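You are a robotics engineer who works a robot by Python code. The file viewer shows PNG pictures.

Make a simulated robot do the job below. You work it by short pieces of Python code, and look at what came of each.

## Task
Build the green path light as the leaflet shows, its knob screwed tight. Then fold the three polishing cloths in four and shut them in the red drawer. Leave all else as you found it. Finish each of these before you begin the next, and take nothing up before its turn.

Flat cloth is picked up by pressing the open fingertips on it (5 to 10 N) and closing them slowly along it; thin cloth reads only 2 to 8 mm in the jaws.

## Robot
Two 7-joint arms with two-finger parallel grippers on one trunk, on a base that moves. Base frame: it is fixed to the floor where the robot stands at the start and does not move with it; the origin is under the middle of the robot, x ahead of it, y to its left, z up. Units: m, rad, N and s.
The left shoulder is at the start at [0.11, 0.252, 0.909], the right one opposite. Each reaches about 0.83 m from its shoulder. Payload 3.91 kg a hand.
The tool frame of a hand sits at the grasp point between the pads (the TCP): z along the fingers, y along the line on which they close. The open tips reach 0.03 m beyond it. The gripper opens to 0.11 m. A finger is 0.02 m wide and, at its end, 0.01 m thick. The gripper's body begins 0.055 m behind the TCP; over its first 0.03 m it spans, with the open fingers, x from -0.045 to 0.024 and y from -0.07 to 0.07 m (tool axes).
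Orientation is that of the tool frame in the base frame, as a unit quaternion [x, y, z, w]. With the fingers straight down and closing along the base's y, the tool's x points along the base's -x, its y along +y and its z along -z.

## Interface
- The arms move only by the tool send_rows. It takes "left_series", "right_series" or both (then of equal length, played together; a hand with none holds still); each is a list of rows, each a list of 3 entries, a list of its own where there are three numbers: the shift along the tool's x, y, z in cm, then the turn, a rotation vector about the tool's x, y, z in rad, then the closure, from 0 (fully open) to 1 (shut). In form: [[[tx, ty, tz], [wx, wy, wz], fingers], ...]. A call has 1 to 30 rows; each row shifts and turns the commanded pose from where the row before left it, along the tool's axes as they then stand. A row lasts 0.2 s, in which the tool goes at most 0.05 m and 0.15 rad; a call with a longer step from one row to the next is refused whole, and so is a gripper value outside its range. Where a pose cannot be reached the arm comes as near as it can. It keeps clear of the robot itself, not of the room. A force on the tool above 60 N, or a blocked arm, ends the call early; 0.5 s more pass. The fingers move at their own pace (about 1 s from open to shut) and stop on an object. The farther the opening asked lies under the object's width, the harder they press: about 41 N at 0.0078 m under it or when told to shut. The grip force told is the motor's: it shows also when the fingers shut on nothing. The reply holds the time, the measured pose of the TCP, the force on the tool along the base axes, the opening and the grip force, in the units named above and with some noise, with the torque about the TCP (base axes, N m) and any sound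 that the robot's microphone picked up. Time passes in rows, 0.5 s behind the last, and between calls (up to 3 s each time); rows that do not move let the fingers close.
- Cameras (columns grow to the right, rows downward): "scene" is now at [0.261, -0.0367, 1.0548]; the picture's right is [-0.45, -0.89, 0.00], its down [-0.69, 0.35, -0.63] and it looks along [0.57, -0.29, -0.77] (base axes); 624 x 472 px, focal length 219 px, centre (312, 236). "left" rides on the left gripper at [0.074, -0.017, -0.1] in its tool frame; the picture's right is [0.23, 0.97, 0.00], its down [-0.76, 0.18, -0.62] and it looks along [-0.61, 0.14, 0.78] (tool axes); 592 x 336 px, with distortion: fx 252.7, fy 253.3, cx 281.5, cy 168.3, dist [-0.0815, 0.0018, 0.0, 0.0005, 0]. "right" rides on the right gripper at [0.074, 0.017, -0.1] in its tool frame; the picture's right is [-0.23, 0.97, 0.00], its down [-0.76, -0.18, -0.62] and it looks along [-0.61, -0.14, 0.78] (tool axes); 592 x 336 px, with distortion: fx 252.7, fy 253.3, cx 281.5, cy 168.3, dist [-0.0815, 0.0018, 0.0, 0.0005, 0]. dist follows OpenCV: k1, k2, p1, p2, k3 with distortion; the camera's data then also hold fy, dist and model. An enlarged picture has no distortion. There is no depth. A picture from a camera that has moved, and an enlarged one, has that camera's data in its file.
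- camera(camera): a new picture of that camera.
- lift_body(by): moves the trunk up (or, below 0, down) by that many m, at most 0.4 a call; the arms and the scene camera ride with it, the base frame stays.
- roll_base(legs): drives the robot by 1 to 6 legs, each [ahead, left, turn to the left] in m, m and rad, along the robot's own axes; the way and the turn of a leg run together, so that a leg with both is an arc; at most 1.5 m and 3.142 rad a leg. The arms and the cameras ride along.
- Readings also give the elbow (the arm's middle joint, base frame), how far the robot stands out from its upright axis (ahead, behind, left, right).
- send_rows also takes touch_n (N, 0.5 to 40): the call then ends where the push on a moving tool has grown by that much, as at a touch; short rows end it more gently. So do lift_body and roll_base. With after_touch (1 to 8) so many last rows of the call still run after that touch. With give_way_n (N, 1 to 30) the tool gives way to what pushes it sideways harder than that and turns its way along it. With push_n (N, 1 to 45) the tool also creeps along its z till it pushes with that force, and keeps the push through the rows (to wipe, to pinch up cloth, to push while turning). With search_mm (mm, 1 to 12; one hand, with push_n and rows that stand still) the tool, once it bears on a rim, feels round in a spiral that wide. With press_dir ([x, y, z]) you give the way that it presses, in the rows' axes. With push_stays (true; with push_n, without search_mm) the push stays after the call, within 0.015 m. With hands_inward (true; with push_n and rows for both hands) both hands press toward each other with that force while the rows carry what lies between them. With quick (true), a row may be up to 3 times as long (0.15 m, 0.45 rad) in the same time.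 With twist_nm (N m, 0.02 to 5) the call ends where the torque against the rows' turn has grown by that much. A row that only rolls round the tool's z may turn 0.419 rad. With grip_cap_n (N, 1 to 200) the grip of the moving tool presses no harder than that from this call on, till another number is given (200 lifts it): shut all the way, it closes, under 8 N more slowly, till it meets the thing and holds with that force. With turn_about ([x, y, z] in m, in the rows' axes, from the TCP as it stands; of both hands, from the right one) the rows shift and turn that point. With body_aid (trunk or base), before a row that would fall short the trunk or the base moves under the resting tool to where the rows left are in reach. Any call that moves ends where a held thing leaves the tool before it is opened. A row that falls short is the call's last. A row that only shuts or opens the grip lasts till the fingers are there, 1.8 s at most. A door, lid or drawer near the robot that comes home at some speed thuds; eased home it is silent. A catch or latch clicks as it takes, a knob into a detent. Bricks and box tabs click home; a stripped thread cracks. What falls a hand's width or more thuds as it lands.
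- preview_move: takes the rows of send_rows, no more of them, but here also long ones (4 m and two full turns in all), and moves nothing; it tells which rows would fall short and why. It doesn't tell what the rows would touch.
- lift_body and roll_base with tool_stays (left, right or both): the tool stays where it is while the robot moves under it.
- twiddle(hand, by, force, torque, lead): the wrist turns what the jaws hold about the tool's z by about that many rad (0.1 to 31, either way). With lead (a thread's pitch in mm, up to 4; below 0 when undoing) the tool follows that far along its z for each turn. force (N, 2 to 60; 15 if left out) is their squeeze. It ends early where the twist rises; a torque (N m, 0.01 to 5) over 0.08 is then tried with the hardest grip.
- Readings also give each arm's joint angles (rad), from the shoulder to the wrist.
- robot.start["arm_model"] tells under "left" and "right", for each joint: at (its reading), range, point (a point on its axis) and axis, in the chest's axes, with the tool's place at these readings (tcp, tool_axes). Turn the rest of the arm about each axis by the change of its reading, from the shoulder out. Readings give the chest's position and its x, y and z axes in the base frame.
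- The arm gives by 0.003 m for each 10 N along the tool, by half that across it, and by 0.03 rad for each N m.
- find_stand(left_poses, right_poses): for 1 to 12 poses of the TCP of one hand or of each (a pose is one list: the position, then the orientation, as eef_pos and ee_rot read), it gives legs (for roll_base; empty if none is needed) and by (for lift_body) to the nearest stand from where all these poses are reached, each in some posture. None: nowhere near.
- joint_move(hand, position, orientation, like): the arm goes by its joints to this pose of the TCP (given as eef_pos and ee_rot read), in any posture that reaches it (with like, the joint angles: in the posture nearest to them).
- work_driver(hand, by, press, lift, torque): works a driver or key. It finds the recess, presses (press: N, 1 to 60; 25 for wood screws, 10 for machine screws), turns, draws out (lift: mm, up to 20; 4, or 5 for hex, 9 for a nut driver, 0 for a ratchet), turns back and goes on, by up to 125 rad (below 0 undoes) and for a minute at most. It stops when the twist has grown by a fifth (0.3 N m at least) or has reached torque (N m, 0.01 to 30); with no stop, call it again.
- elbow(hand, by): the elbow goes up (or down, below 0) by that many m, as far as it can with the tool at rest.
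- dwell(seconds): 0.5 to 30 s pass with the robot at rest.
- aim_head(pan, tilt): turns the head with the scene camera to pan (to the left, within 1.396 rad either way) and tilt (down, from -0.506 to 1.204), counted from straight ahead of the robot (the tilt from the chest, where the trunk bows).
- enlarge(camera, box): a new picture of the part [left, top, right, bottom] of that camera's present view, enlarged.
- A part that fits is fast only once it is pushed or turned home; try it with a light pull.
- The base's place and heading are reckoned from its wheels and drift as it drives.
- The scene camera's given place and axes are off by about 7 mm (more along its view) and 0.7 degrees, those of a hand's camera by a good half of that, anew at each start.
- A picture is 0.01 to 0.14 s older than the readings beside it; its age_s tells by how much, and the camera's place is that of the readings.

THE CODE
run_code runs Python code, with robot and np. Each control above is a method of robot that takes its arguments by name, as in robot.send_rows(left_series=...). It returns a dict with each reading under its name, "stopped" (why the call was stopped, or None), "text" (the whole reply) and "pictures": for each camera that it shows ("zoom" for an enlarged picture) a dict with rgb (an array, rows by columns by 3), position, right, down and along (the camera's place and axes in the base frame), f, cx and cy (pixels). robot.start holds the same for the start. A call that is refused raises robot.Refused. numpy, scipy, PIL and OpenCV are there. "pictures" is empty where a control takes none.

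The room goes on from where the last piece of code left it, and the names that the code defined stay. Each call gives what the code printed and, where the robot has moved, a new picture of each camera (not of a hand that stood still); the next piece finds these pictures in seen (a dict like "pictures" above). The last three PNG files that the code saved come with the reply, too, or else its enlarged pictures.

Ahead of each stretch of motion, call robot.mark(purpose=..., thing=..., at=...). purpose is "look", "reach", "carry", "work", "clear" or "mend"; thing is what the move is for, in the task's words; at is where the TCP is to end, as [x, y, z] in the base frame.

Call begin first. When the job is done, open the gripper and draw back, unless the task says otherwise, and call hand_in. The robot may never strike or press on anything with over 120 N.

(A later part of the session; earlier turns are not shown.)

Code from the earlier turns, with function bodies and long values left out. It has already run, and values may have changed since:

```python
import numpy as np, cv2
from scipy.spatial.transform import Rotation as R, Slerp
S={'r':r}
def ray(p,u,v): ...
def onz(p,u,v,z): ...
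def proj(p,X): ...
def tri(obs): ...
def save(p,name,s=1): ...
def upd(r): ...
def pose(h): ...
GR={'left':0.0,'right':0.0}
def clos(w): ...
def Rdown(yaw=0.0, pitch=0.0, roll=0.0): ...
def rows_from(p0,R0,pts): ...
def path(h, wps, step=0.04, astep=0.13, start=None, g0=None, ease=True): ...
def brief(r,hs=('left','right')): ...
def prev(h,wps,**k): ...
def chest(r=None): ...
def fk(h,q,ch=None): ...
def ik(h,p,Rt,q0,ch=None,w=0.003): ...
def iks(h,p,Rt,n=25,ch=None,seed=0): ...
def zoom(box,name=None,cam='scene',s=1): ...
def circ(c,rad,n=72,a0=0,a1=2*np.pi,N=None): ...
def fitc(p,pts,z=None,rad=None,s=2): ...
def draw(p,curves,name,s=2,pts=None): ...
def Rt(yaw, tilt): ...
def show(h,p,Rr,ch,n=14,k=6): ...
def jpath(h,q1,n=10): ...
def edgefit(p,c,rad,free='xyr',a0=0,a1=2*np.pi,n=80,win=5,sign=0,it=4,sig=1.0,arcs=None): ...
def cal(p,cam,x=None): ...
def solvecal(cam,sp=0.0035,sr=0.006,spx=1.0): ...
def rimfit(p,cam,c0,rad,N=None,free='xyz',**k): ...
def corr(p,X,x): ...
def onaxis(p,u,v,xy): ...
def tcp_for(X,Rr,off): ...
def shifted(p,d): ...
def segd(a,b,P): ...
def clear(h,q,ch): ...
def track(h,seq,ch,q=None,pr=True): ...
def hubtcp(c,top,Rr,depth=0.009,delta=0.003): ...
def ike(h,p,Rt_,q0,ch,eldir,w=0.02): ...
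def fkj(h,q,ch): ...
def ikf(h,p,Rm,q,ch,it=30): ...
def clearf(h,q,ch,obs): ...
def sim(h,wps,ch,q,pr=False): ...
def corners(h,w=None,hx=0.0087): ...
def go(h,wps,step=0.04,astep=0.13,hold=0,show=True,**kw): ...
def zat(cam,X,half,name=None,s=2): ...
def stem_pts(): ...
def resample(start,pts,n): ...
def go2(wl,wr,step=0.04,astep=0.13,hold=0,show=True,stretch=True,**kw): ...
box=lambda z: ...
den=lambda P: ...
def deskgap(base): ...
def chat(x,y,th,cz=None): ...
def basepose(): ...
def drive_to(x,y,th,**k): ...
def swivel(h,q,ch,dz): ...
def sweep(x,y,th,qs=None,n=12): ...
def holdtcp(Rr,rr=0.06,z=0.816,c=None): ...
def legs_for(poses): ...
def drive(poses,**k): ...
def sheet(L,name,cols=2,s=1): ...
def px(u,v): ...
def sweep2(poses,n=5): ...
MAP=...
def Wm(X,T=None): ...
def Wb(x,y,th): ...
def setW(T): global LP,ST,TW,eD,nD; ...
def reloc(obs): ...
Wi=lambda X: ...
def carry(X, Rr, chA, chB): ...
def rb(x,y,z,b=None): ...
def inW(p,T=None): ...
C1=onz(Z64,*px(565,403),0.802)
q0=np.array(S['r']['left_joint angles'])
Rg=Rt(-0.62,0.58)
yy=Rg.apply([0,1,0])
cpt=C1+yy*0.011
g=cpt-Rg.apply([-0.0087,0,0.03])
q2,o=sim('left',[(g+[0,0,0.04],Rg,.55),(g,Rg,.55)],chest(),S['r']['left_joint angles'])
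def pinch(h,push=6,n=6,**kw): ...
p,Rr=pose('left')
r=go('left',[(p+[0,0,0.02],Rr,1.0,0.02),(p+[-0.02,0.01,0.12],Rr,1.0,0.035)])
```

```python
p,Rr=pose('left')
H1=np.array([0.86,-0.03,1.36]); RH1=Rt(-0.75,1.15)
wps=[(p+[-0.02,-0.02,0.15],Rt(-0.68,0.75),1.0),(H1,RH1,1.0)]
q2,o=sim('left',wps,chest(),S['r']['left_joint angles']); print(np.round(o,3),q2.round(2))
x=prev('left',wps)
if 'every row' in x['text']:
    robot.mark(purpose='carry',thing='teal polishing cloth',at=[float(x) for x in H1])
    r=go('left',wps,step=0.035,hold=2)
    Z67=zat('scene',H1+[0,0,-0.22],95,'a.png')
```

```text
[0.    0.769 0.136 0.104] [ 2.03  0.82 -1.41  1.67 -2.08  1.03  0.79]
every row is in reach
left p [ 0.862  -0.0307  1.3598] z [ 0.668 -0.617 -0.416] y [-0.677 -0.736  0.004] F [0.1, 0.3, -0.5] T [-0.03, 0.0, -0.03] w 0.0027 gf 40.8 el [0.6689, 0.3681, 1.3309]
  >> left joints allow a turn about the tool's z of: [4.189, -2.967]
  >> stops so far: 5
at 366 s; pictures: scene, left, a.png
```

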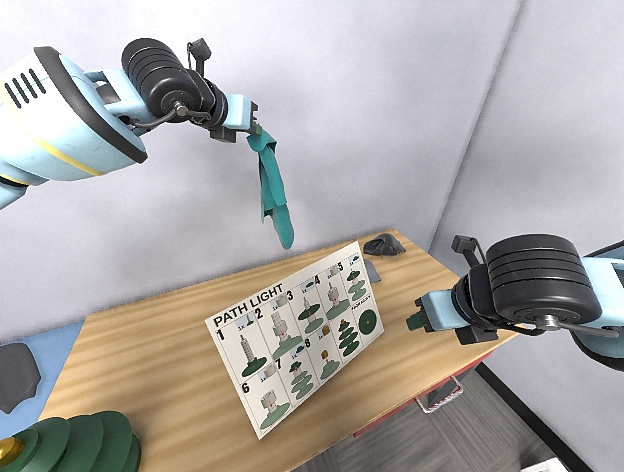

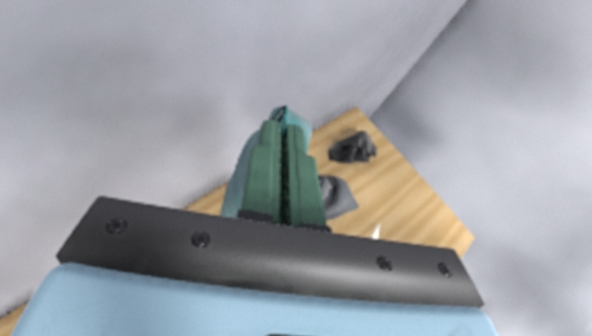

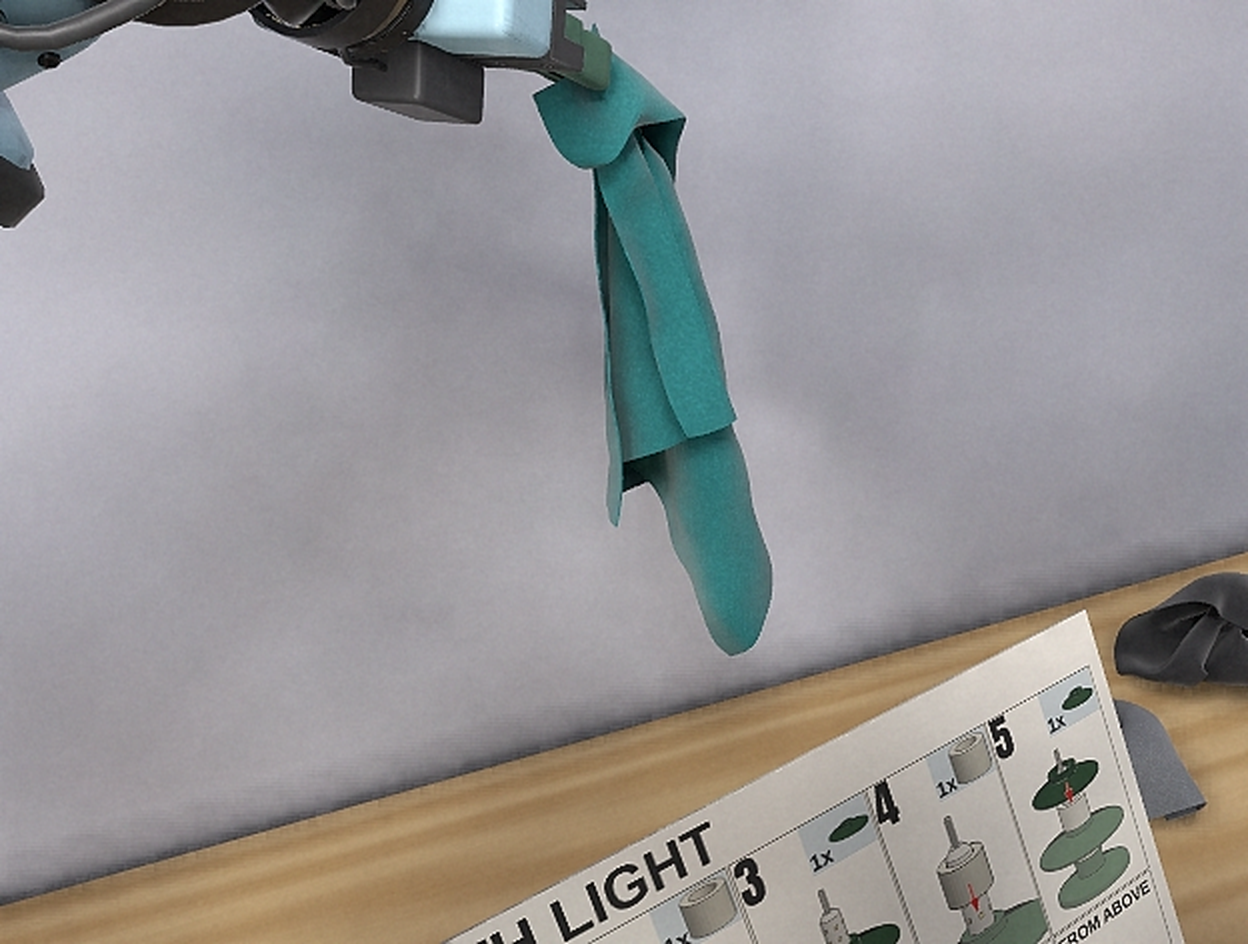

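```python
def onv(p,u,v,X):  # point on the ray at the same horizontal distance as X
    o,d=ray(p,u,v); return o+d*np.linalg.norm((np.array(X)-o)[:2])/np.linalg.norm(d[:2])
def tipp(h,k=0.03): p,Rr=pose(h); return p+Rr.apply([0,0,k])
T=tipp('left'); print(T)
for n,uv in dict(tip=(605,65),flap=(535,95),c1=(688,437),c1b=(736,420),c2=(616,526),low=(738,655)).items(): print(n,onv(Z67,*px(*uv),T).round(3))
```

```text
[ 0.882  -0.0492  1.3473]
tip [ 0.881 -0.053  1.338]
flap [ 0.886 -0.02   1.327]
c1 [ 0.878 -0.07   1.145]
c1b [ 0.872 -0.097  1.153]
c2 [ 0.886 -0.023  1.093]
low [ 0.875 -0.085  0.984]
at 366 s; pictures: none, as the robot has not moved
```

```python
b=basepose()
H2=rb(0.52,0.06,1.475); RH2=Rt(b[2]-0.45,1.35)
wps=[(H1+[-0.025,-0.04,0.10],Rt(-0.85,1.28),1.0),(H2,RH2,1.0)]
q2,o=sim('left',wps,chest(),S['r']['left_joint angles']); print(np.round(o,3),q2.round(2))
x=prev('left',wps)
if 'every row' in x['text']:
    robot.mark(purpose='carry',thing='teal polishing cloth',at=[float(x) for x in Wm([0.79,-0.34,1.475])])
    r=go('left',wps,step=0.035)
    P=[Wb(0.275,-0.235,-0.3)]
    sweep2(P,4)
    if not r['bad']: r=drive(P)
    r=upd(robot.aim_head(pan=-0.1,tilt=0.6))
```

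```text
[0.    0.717 0.216 0.267] [ 2.21  0.58 -1.32  1.8  -2.12  1.08  1.  ]
every row is in reach
left p [ 0.6874 -0.1251  1.4741] z [ 0.533 -0.817 -0.218] y [-0.838 -0.545 -0.007] F [-0.1, 0.8, -0.5] T [-0.05, -0.01, -0.04] w 0.0027 gf 41.0 el [0.6561, 0.3032, 1.3893]
  >> left joints allow a turn about the tool's z of: [4.363, -2.793]
  >> stops so far: 5
[ 0.21  0.   -0.5 ] gap 0.06  l [ 0.69 -0.19  1.48] el [0.64 0.23] [0.28 0.25] r [ 0.47 -0.31  1.1 ] el [ 0.21 -0.54] [0.69 0.27]
[ 0.2  -0.09 -0.46] gap 0.07  l [ 0.69 -0.26  1.48] el [0.63 0.16] [0.33 0.25] r [ 0.48 -0.39  1.1 ] el [ 0.23 -0.63] [0.77 0.28]
[ 0.2  -0.18 -0.42] gap 0.08  l [ 0.7  -0.33  1.48] el [0.62 0.09] [0.39 0.26] r [ 0.49 -0.47  1.1 ] el [ 0.25 -0.72] [0.84 0.3 ]
[ 0.21 -0.27 -0.38] gap 0.08  l [ 0.71 -0.4   1.48] el [0.61 0.01] [0.45 0.26] r [ 0.51 -0.55  1.1 ] el [ 0.28 -0.8 ] [0.92 0.33]
[[0.16, -0.32, 0.16]]
left p [ 0.7108 -0.4049  1.4744] z [ 0.651 -0.727 -0.219] y [-0.746 -0.666 -0.007] F [-0.4, 0.2, -0.3] T [0.0, -0.01, -0.02] w 0.0027 gf 41.4 el [0.614, 0.014, 1.3889]
right p [ 0.5023 -0.5478  1.1001] z [ 0.385 -0.033 -0.922] y [-0.087 -0.996 -0.001] F [-0.4, -0.7, 0.1] T [0.08, -0.05, 0.03] w 0.0561 gf 0.0 el [0.271, -0.8021, 1.2311]
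  >> stops so far: 5
base [0.2071, -0.2602, -0.389] [ 0.2072 -0.2655 -0.3866] [0.55, 0.28, 0.48, 0.54]
at 374 s; pictures: scene, right, left
```

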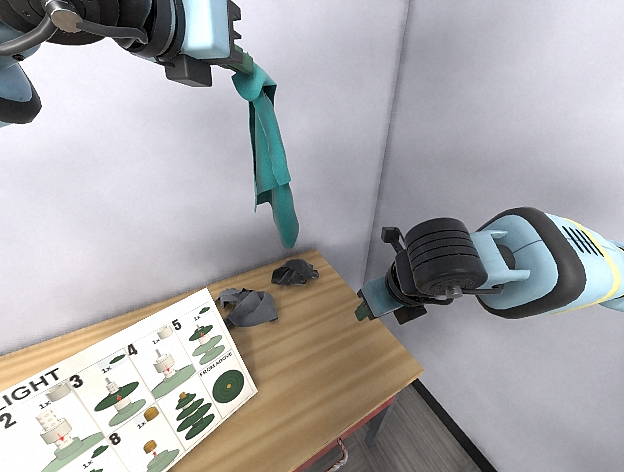

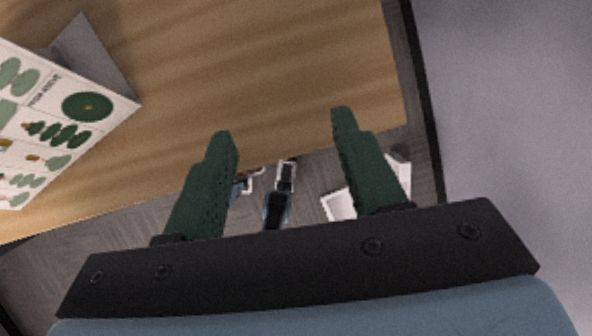

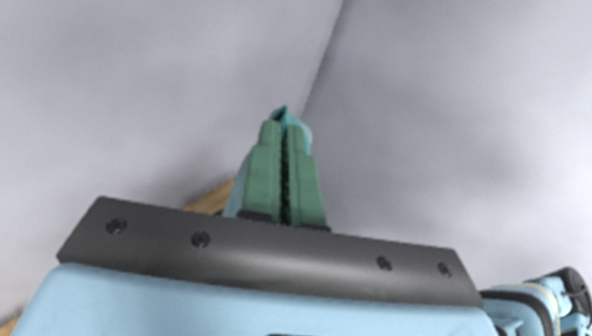

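```python
P68=cal(seen['scene'],'scene'); R68=cal(seen['right'],'right')
reloc([(P68,'FR',(424,369)),(P68,'lTR',(206.5,287.5)),(P68,'lBR',(258.5,391)),(R68,'lBR',(142,105)),(R68,'FR',(407,124)),(R68,'lBL',(20,209)),(P68,'BR',(316,250))])
print(onz(R68,407,124,0.8),onz(P68,424,369,0.8),onz(R68,142,105,0.8),onz(P68,258.5,391,0.8),onz(R68,378,0,0.8),onz(R68,0,245,0.8))
T=tipp('left')
Z68=zat('scene',T+[0,0,-0.24],42,'a.png')
Z68b=zat('scene',T+[0,0,-0.16],100,'b.png')
Z68c=zat('scene',Wm([0.98,-0.36,0.81]),45,'c.png')
```

```text
T [-0.0466 -0.0013 -0.0998] res mm [-3.  3. -9. 11. -3. -0.  7. -2.  0. -2.  9. -9.  3. -6.]
[ 0.4427 -0.71    0.8   ] [ 0.4448 -0.7146  0.8   ] [ 0.6004 -0.2935  0.8   ] [ 0.5987 -0.303   0.8   ] [ 0.6321 -0.705   0.8   ] [0.4245 0.272  0.8   ]
at 374 s; pictures: a.png, b.png, c.png
```

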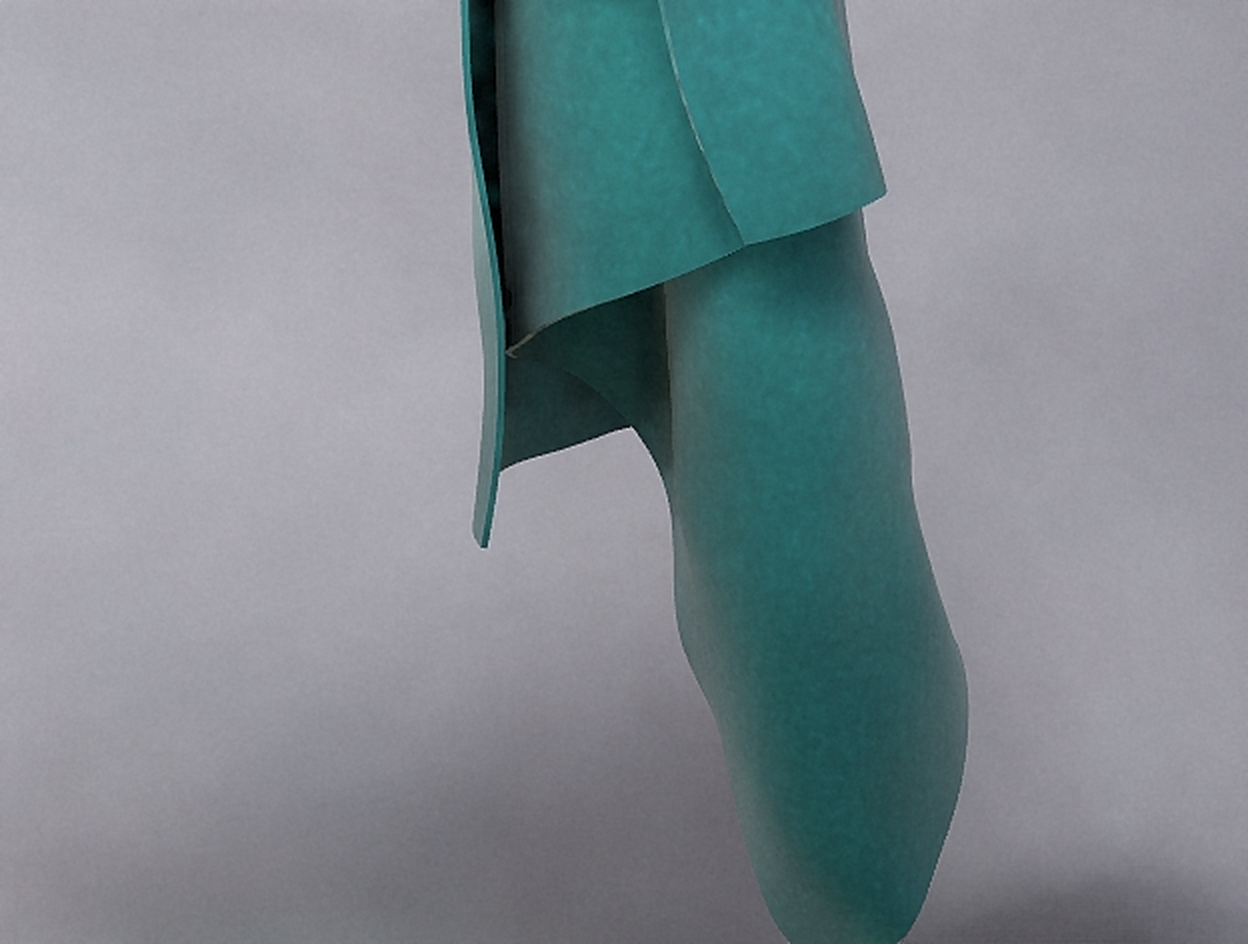

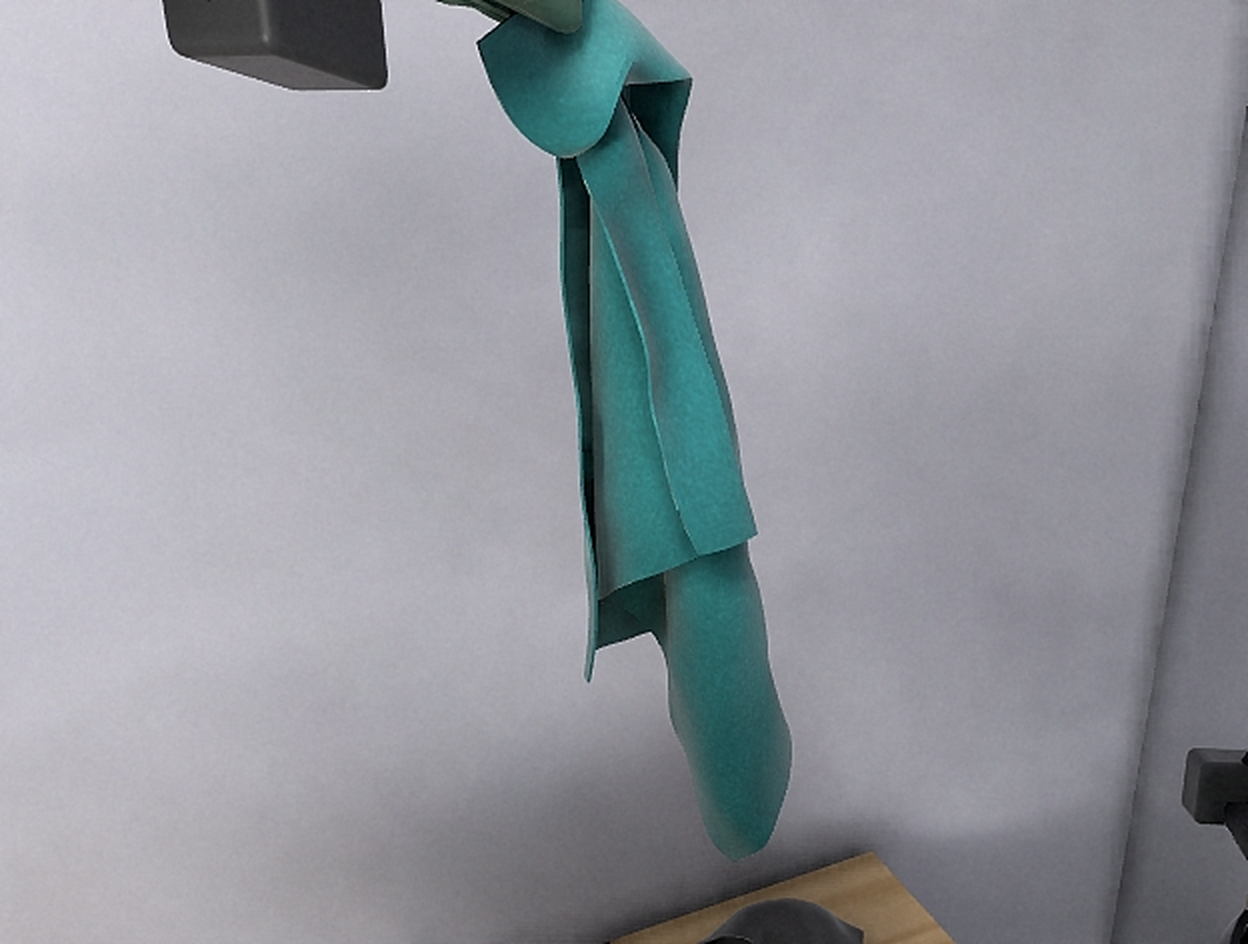

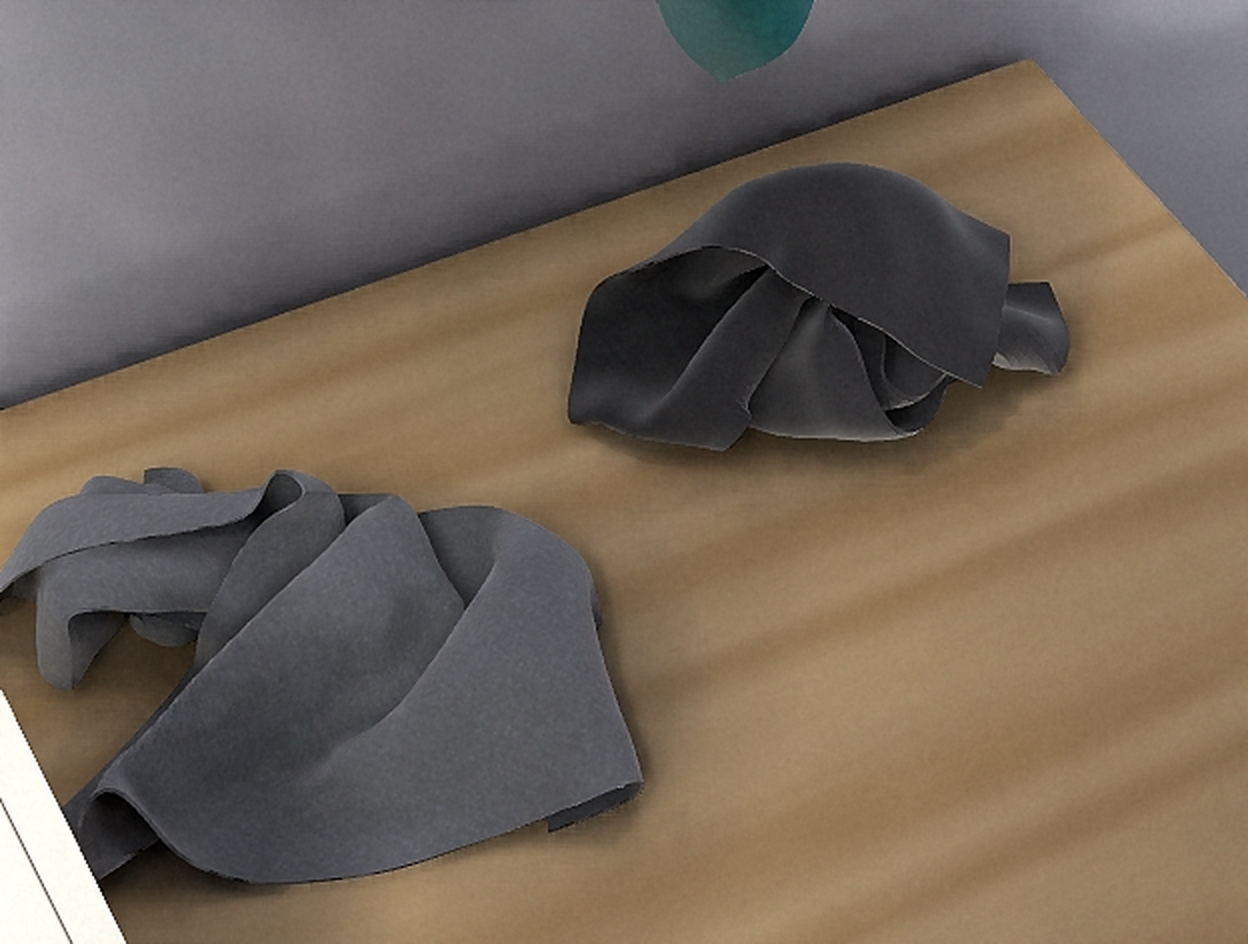

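```python
T=tipp('left'); c2=onv(Z68,*px(485,547),T-[0.02,0,0]); print(T,c2,c2-T)
RL=Rt(-0.45,1.30); TL=np.array([0.735,-0.44,1.385]); pL=TL-RL.apply([0,0,0.03])
c2n=TL+R.from_euler('z',0.39).apply(c2-T)
RR=Rt(0.35,1.62); pR=c2n+[0,0,0.012]-RR.apply([0,0,0.03+0.08])
print(c2n,pR)
for h,w in (('left',[(pL,RL,1.0)]),('right',[(pR,RR,clos(0.04))])):
    q2,o=sim(h,w,chest(),S['r'][h+'_joint angles']); print(h,np.round(o,3),q2.round(2),fkj(h,q2,chest())[2][[3,5]].round(2).tolist()); x=prev(h,w)
```

```text
[ 0.7306 -0.4264  1.4678] [ 0.7175 -0.3954  1.2283] [-0.0131  0.0311 -0.2395]
[ 0.7111 -0.4163  1.1455] [ 0.6079 -0.4539  1.1521]
left [0.    0.481 0.458 0.264] [ 2.19  0.39 -1.48  1.85 -2.38  1.49  1.42] [[0.62, -0.05, 1.39], [0.54, -0.35, 1.44]]
every row is in reach
right [0.    0.025 0.867 0.247] [ 0.48  0.28 -0.55  2.27 -2.81  0.72  0.17] [[0.21, -0.62, 0.95], [0.43, -0.52, 1.14]]
every row is in reach
at 374 s; pictures: scene
```

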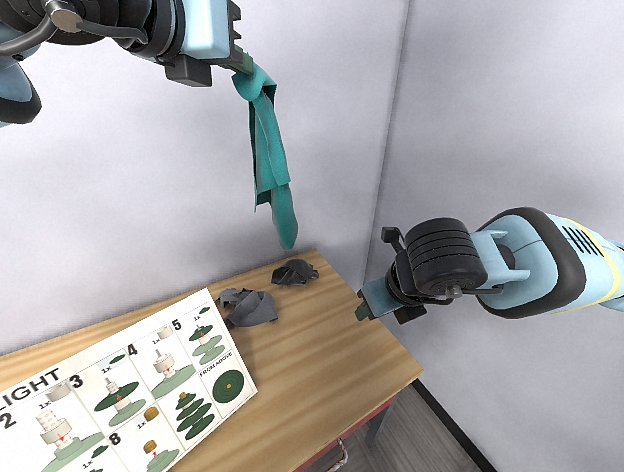

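```python
for dy,ay,tl,zt,xy,ltl in [(0.39,0.35,1.57,1.385,(0.735,-0.44),1.3),(0.55,0.65,1.57,1.385,(0.735,-0.44),1.3),(0.55,0.65,1.57,1.3,(0.735,-0.44),1.3),(0.55,0.65,1.57,1.3,(0.76,-0.40),1.3),(0.55,0.65,1.57,1.25,(0.76,-0.42),1.1),(0.75,0.85,1.57,1.3,(0.76,-0.42),1.1),(0.75,0.85,1.57,1.45,(0.72,-0.42),1.3),(0.55,0.65,1.57,1.47,(0.76,-0.42),1.35)]:
    RL=Rt(-0.84+dy,ltl); TL=np.array([*xy,zt]); pL=TL-RL.apply([0,0,0.03]); c2n=TL+R.from_euler('z',dy).apply(c2-T)
    RR=Rt(ay,tl); pR=c2n+[0,0,0.012]-RR.apply([0,0,0.03+0.08]); print(dy,ay,zt,xy)
    for h,w in (('left',[(pL,RL,1.0)]),('right',[(pR,RR,clos(0.04)),(pR+RR.apply([0,0,0.105]),RR,1)])):
        q2,o=sim(h,w,chest(),S['r'][h+'_joint angles']); print('   ',h,np.round(o,3),q2.round(2),fkj(h,q2,chest())[2][[3,5]].round(2).tolist())
```

```text
0.39 0.35 1.385 (0.735, -0.44)
    left [0.    0.481 0.458 0.264] [ 2.19  0.39 -1.48  1.85 -2.38  1.49  1.42] [[0.62, -0.05, 1.39], [0.54, -0.35, 1.44]]
    right [0.    0.008 0.823 0.166] [ 0.73  0.11 -0.65  1.93 -2.85  0.71  0.19] [[0.3, -0.59, 0.98], [0.53, -0.48, 1.16]]
0.55 0.65 1.385 (0.735, -0.44)
    left [0.    0.369 0.459 0.266] [ 2.22  0.29 -1.52  1.78 -2.38  1.64  1.5 ] [[0.61, -0.08, 1.4], [0.53, -0.38, 1.44]]
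    right [0.    0.089 0.877 0.194] [ 1.27  0.53 -1.26  1.82 -2.77  0.22  0.81] [[0.32, -0.74, 1.12], [0.55, -0.54, 1.16]]
0.55 0.65 1.3 (0.735, -0.44)
    left [0.    0.324 0.455 0.235] [ 2.07  0.31 -1.59  1.9  -2.54  1.67  1.63] [[0.63, -0.09, 1.36], [0.53, -0.38, 1.36]]
    right [0.    0.028 0.869 0.164] [ 1.07  0.49 -1.22  1.71 -2.83  0.09  0.68] [[0.3, -0.72, 1.07], [0.55, -0.54, 1.07]]
0.55 0.65 1.3 (0.76, -0.4)
    left [0.    0.305 0.449 0.225] [ 2.06  0.45 -1.58  1.98 -2.56  1.62  1.58] [[0.63, -0.04, 1.35], [0.56, -0.34, 1.36]]
    right [0.    0.037 0.829 0.12 ] [ 1.07  0.35 -1.21  1.61 -2.81  0.12  0.62] [[0.33, -0.68, 1.06], [0.58, -0.5, 1.07]]
0.55 0.65 1.25 (0.76, -0.42)
    left [0.    0.424 0.45  0.209] [ 2.02  0.39 -1.59  1.87 -2.4   1.58  1.57] [[0.64, -0.06, 1.34], [0.57, -0.36, 1.35]]
    right [0.    0.001 0.848 0.121] [ 1.02  0.37 -1.23  1.51 -2.85 -0.02  0.62] [[0.32, -0.68, 1.05], [0.58, -0.52, 1.02]]
0.75 0.85 1.3 (0.76, -0.42)
    left [0.    0.26  0.455 0.254] [ 2.12  0.26 -1.57  1.7  -2.29  1.75  1.61] [[0.62, -0.1, 1.37], [0.56, -0.4, 1.4]]
    right [0.    0.172 0.884 0.159] [ 1.48  0.44 -1.74  1.49 -2.23 -0.32  0.42] [[0.36, -0.72, 1.17], [0.6, -0.55, 1.07]]
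0.75 0.85 1.45 (0.72, -0.42)
    left [0.    0.195 0.461 0.271] [ 2.37  0.19 -1.5   1.61 -2.27  1.81  1.49] [[0.58, -0.11, 1.45], [0.51, -0.4, 1.51]]
    right [0.    0.148 0.902 0.234] [ 1.58  0.59 -1.46  1.82 -1.44  0.06 -0.26] [[0.33, -0.76, 1.21], [0.56, -0.55, 1.22]]
0.55 0.65 1.47 (0.76, -0.42)
    left [0.    0.454 0.461 0.271] [ 2.32  0.33 -1.47  1.63 -2.33  1.55  1.33] [[0.59, -0.07, 1.43], [0.55, -0.36, 1.52]]
    right [0.    0.157 0.873 0.211] [ 1.46  0.45 -1.24  1.76 -2.5   0.32  0.69] [[0.36, -0.73, 1.17], [0.58, -0.52, 1.24]]
at 374 s; pictures: none, as the robot has not moved
```

```python
dy=0.55; RL=Rt(-0.84+dy,1.33); TL=np.array([0.745,-0.43,1.43]); pL=TL-RL.apply([0,0,0.03]); c2n=TL+R.from_euler('z',dy).apply(c2-T)
RR=Rt(0.62,1.45); pR=c2n+[0,0,0.012]-RR.apply([0,0,0.03+0.075])
wl=[(pL,RL,1.0)]; wr=[(pR,RR,clos(0.04))]
ok=all('every row' in prev(h,w)['text'] for h,w in (('left',wl),('right',wr)))
if ok:
    robot.mark(purpose='reach',thing='corner of the teal polishing cloth',at=[float(x) for x in c2n])
    r=go2(wl,wr,step=0.025,astep=0.1,hold=3)
    print(r['right_joint angles'])
    Z69=zat('scene',c2n+[0,0,0.01],45,'a.png'); R69=zat('right',c2n,80,'b.png')
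```

```text
every row is in reach
every row is in reach
left p [ 0.7167 -0.4218  1.4377] z [ 0.93  -0.282 -0.235] y [-0.29  -0.957 -0.002] F [-0.1, 0.6, -0.2] T [-0.02, 0.02, -0.16] w 0.0027 gf 40.9 el [0.6, -0.0719, 1.419]
right p [ 0.632  -0.4706  1.2159] z [ 0.807  0.578 -0.118] y [ 0.582 -0.813  0.004] F [-0.3, -0.5, 0.1] T [-0.02, 0.0, 0.03] w 0.0402 gf 0.1 el [0.2659, -0.796, 1.177]
  >> left joints allow a turn about the tool's z of: [4.712, -1.92]
  >> right joints allow a turn about the tool's z of: [3.316, -4.189]
  >> stops so far: 5
[1.401, 0.792, -1.218, 2.128, -2.41, 0.428, 0.677]
at 378 s; pictures: scene, right, left, a.png, b.png
```

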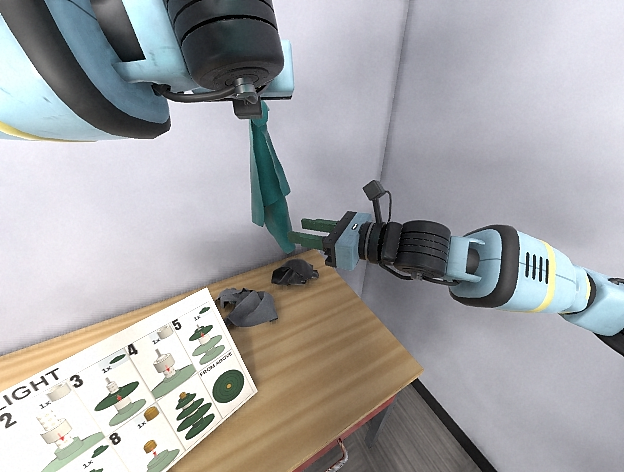

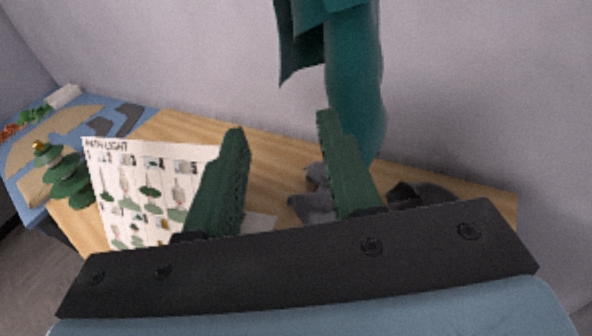

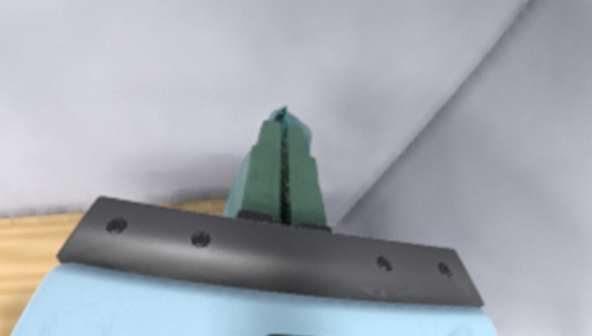

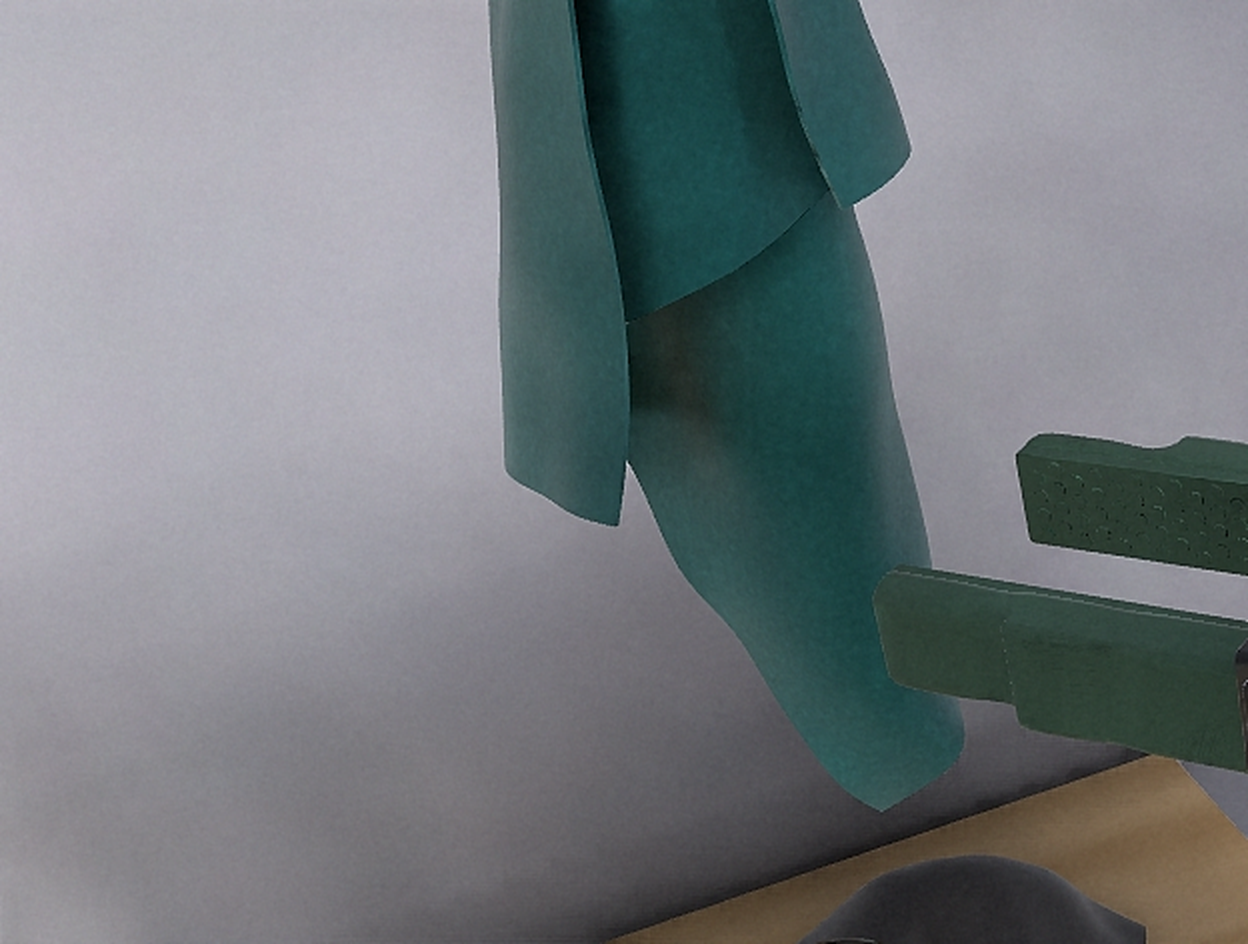

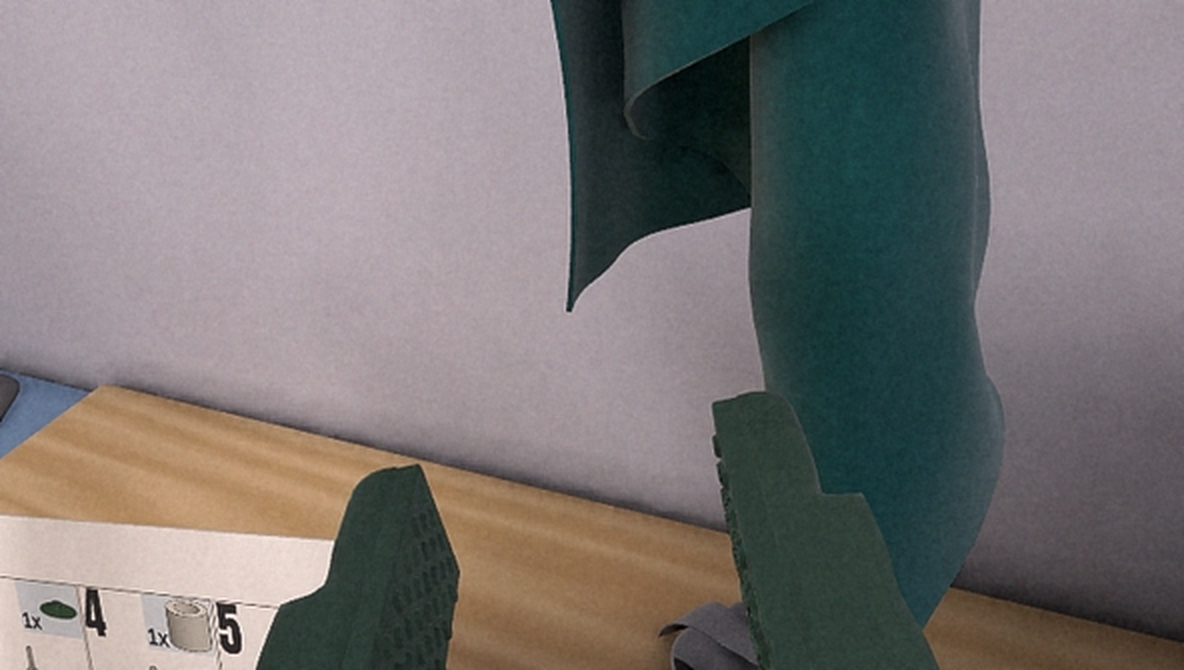

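```python
X,e=tri([(Z69,*px(618,526)),(R69,*px(570,311))]); print(X,e)
print('tips pred',(proj(Z69,corners('right'))*2).round(0).tolist())
p,Rr=pose('right'); print('in tool',Rr.inv().apply(X-p))
X2,e=tri([(Z69,*px(506,470)),(R69,*px(636,240))]); print(X2,e,Rr.inv().apply(X2-p))
X3,e=tri([(Z69,*px(882,811)),(R69,*px(915,660))]); print(X3,e)
print('hand pred',(proj(R69,corners('right'))*2).round(0).tolist())
```

```text
[ 0.7179 -0.4053  1.1954] [0.0034, 0.0034]
tips pred [[885.0, 533.0], [902.0, 618.0], [1001.0, 429.0], [1015.0, 510.0]]
in tool [-0.0076 -0.0032  0.1095]
[ 0.7618 -0.3932  1.1881] [0.0029, 0.0029] [-0.0098  0.0126  0.1528]
[ 0.7576 -0.4663  1.0698] [0.0032, 0.0032]
hand pred [[422.0, 467.0], [459.0, 566.0], [707.0, 408.0], [724.0, 515.0]]
at 378 s; pictures: none, as the robot has not moved
```

```python
X,e=tri([(Z69,*px(618-15,526-29)),(R69,*px(570,311))]); print(X,e,Rr.inv().apply(X-p))
pg=X-Rr.apply([-0.011,-0.003,0.006])
robot.mark(purpose='reach',thing='corner of the teal polishing cloth',at=[float(x) for x in pg])
r=go('right',[(pg-Rr.apply([0,0,0.04]),Rr,clos(0.032),0.035),(pg,Rr,clos(0.028),0.02)],hold=1)
R70=zat('right',X,70,'a.png')
```

```text
[ 0.7205 -0.4043  1.1975] [0.0003, 0.0003] [-0.0052 -0.0024  0.1119]
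right p [ 0.7187 -0.4094  1.2088] z [ 0.807  0.578 -0.12 ] y [ 0.583 -0.813  0.003] F [-0.6, -0.3, 0.1] T [-0.01, 0.0, 0.0] w 0.0282 gf 0.1 el [0.352, -0.7339, 1.1712]
  >> right joints allow a turn about the tool's z of: [3.316, -4.189]
  >> stops so far: 5
at 379 s; pictures: scene, right, a.png
```

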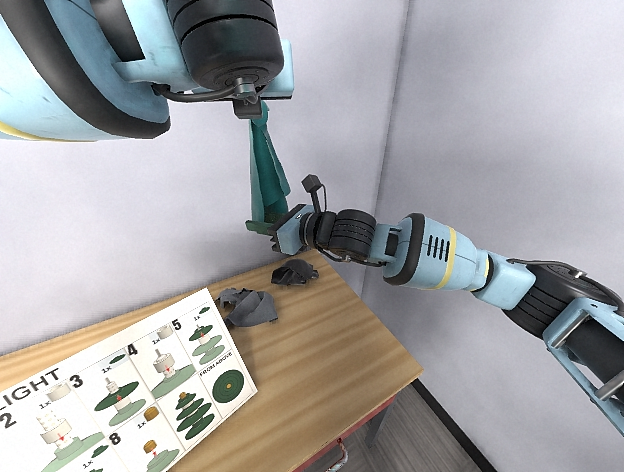

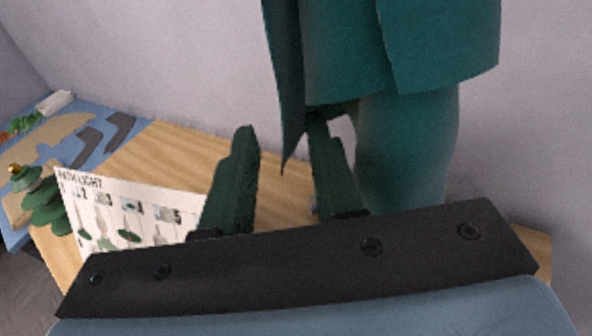

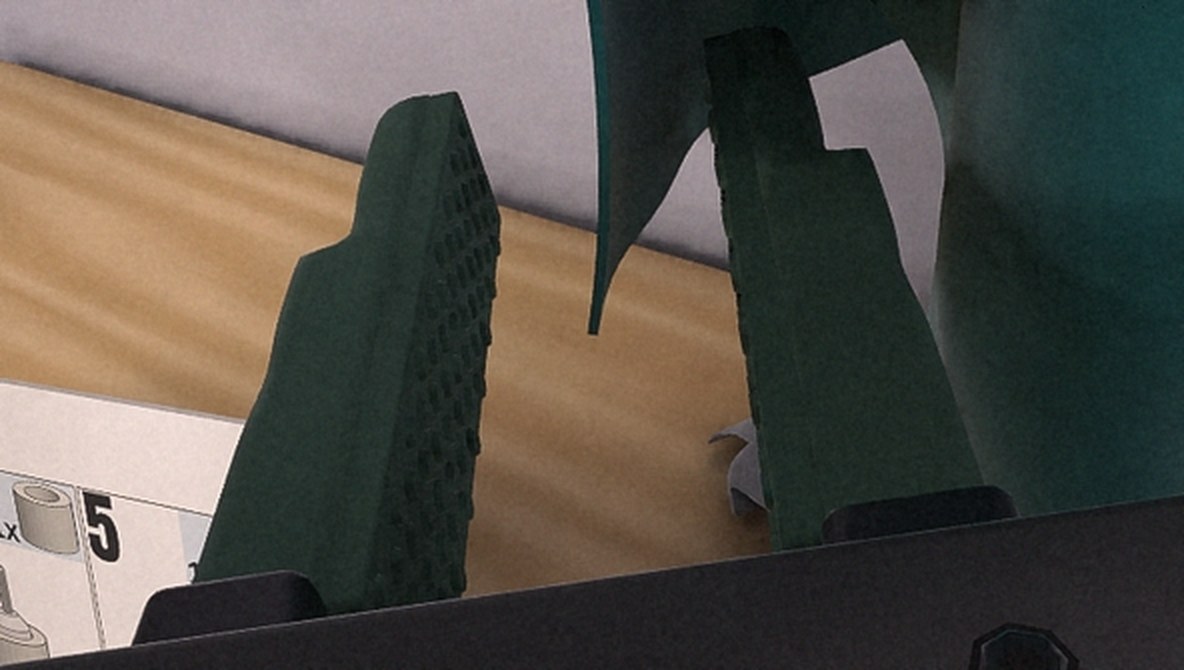

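```python
def shut(h,**kw):
    r=upd(robot.send_rows(**{h+'_series':[[[0,0,0],[0,0,0],1.0]]},**kw)); GR[h]=1.0; brief(r,(h,)); return r
def tp(X,Rr,k=0.03): return np.array(X,float)-Rr.apply([0,0,k])
robot.mark(purpose='work',thing='grip the corner of the teal polishing cloth',at=[float(x) for x in pose('right')[0]])
r=shut('right')
RR=Rt(1.45,0.45); RL=Rt(-1.05,1.25)
wr=[(tp([0.68,-0.49,1.25],Rt(1.0,1.0)),Rt(1.0,1.0),1.0),(tp([0.61,-0.535,1.32],RR),RR,1.0)]
wl=[(tp([0.69,-0.38,1.41],Rt(-0.67,1.3)),Rt(-0.67,1.3),1.0),(tp([0.635,-0.325,1.35],RL),RL,1.0)]
for h,w in (('left',wl),('right',wr)):
    q2,o=sim(h,w,chest(),S['r'][h+'_joint angles']); print(h,np.round(o,3),q2.round(2),fkj(h,q2,chest())[2][[3,5]].round(2).tolist()); x=prev(h,w)
R71=zat('right',pose('right')[0],70,'a.png')
```

```text
right p [ 0.7195 -0.4095  1.2089] z [ 0.807  0.578 -0.12 ] y [ 0.583 -0.813  0.003] F [-0.1, -0.3, 0.3] T [-0.02, 0.03, 0.03] w 0.0018 gf 40.7 el [0.3519, -0.734, 1.1721]
  >> right joints allow a turn about the tool's z of: [3.316, -4.189]
  >> stops so far: 5
left [0.    0.136 0.321 0.209] [ 2.08  1.03 -1.27  2.38 -1.96  0.97  0.98] [[0.58, 0.15, 1.32], [0.53, -0.14, 1.42]]
every row is in reach
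right [0.    0.295 0.915 0.246] [ 2.19  0.47 -1.48  1.22 -0.89  1.71 -0.9 ] [[0.33, -0.72, 1.39], [0.6, -0.63, 1.52]]
every row is in reach
at 381 s; pictures: scene, right, a.png
```

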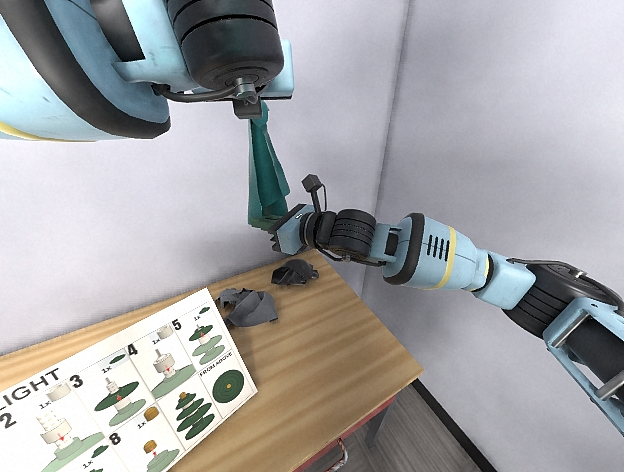

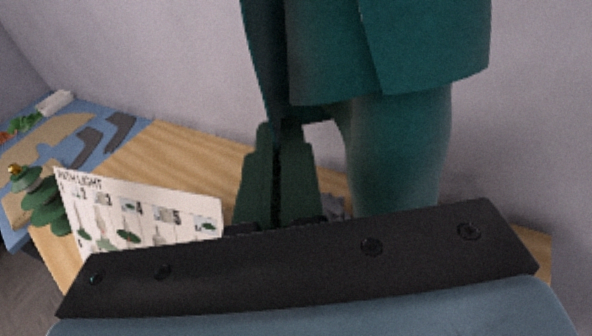

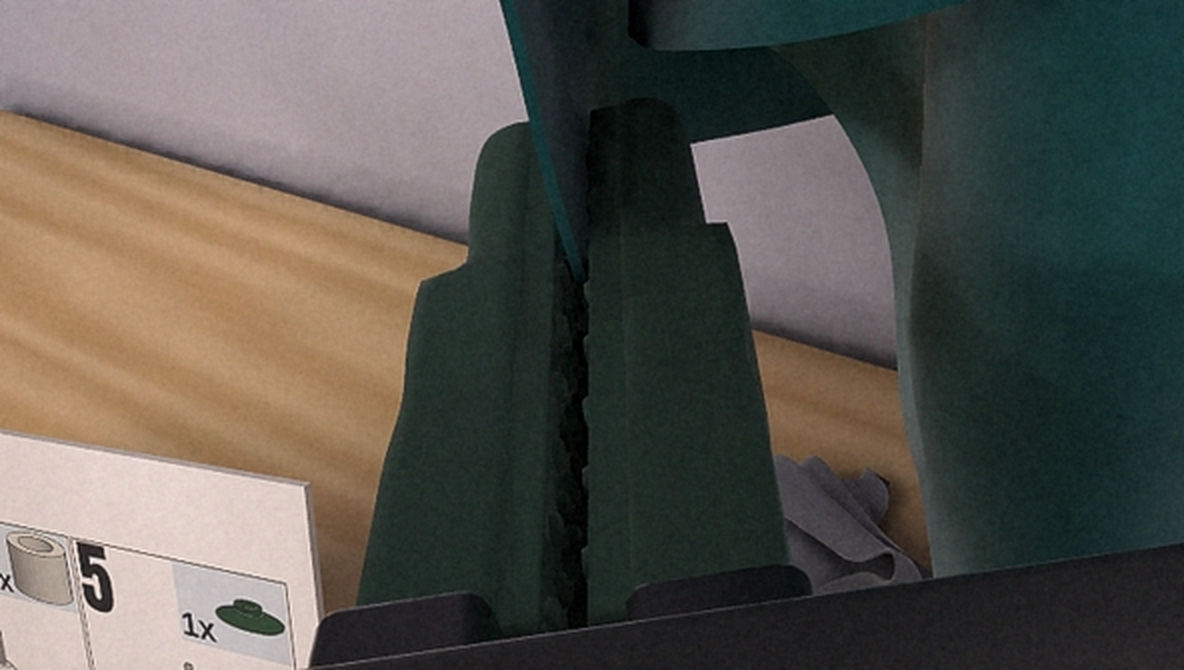

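```python
def spath(wl,wr,step=0.035,astep=0.12):
    cur={h:(*pose(h),GR[h]) for h in ('left','right')}; P={'left':[],'right':[]}
    for a,b in zip(wl,wr):
        nxt={}; n=1
        for h,w in (('left',a),('right',b)):
            p0,R0,g0=cur[h]; w=w or (None,None,None)
            nxt[h]=(p0 if w[0] is None else np.array(w[0],float),R0 if w[1] is None else w[1],g0 if w[2] is None else w[2]); st=w[3] if len(w)>3 else step
            n=max(n,int(np.ceil(max(np.linalg.norm(nxt[h][0]-p0)/st,(R0.inv()*nxt[h][1]).magnitude()/astep)-1e-6)))
        for h in P:
            (p0,R0,g0),(p1,R1,g1)=cur[h],nxt[h]; rv=(R0.inv()*R1).as_rotvec()
            P[h]+=[(p0+(p1-p0)*i/n,R0*R.from_rotvec(rv*i/n),g0+(g1-g0)*i/n) for i in range(1,n+1)]
        cur=nxt
    return P
def gos(wl,wr,step=0.035,astep=0.12,hold=0,check=True,**kw):
    P=spath(wl,wr,step,astep); rows={h:rows_from(*pose(h),P[h])+[[[0,0,0],[0,0,0],float(P[h][-1][2])]]*hold for h in P}; n=len(rows['left'])
    for i in range(0,n,30):
        a=dict(left_series=rows['left'][i:i+30],right_series=rows['right'][i:i+30])
        if check:
            t=robot.preview_move(**a)['text']
            if 'every row' not in t: print('PREVIEW:',t); return dict(bad=True)
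        r=upd(robot.send_rows(**a,**kw))
        for h in P: GR[h]=rows[h][i:i+30][-1][2]
        r['bad']=bool(r['stopped']) or 'out of reach' in r['text']
        if r['bad']: break
    brief(r); return r
P=spath(wl,wr); print([round(float(np.linalg.norm(a[0]+a[1].apply([0,0,.02])-b[0]-b[1].apply([0,0,.02]))),3) for a,b in zip(P['left'],P['right'])], np.linalg.norm(tipp('left',.02)-tipp('right',.02)))
robot.mark(purpose='work',thing='spread the teal polishing cloth',at=[float(x) for x in wr[-1][0]])
r=gos(wl,wr,hold=2)
Z72=zat('scene',(tipp('left')+tipp('right'))/2-[0,0,0.12],150,'a.png')
```

```text
[0.213, 0.201, 0.195, 0.194, 0.2, 0.194, 0.193, 0.195, 0.201, 0.211, 0.225] 0.22841420792941144
left p [ 0.6201 -0.3008  1.3592] z [ 0.48  -0.818 -0.317] y [-0.862 -0.506  0.002] F [-0.4, -0.7, -0.1] T [-0.05, 0.0, -0.01] w 0.0027 gf 40.4 el [0.5851, 0.143, 1.325]
right p [ 0.6073 -0.5478  1.3471] z [ 0.052  0.436 -0.899] y [ 0.992 -0.123 -0.002] F [-0.1, 0.7, 0.2] T [0.02, -0.03, -0.05] w 0.0018 gf 40.9 el [0.3331, -0.724, 1.388]
  >> left joints allow a turn about the tool's z of: [4.363, -2.094]
  >> right joints allow a turn about the tool's z of: [4.363, -2.269]
  >> stops so far: 5
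at 384 s; pictures: scene, right, left, a.png
```

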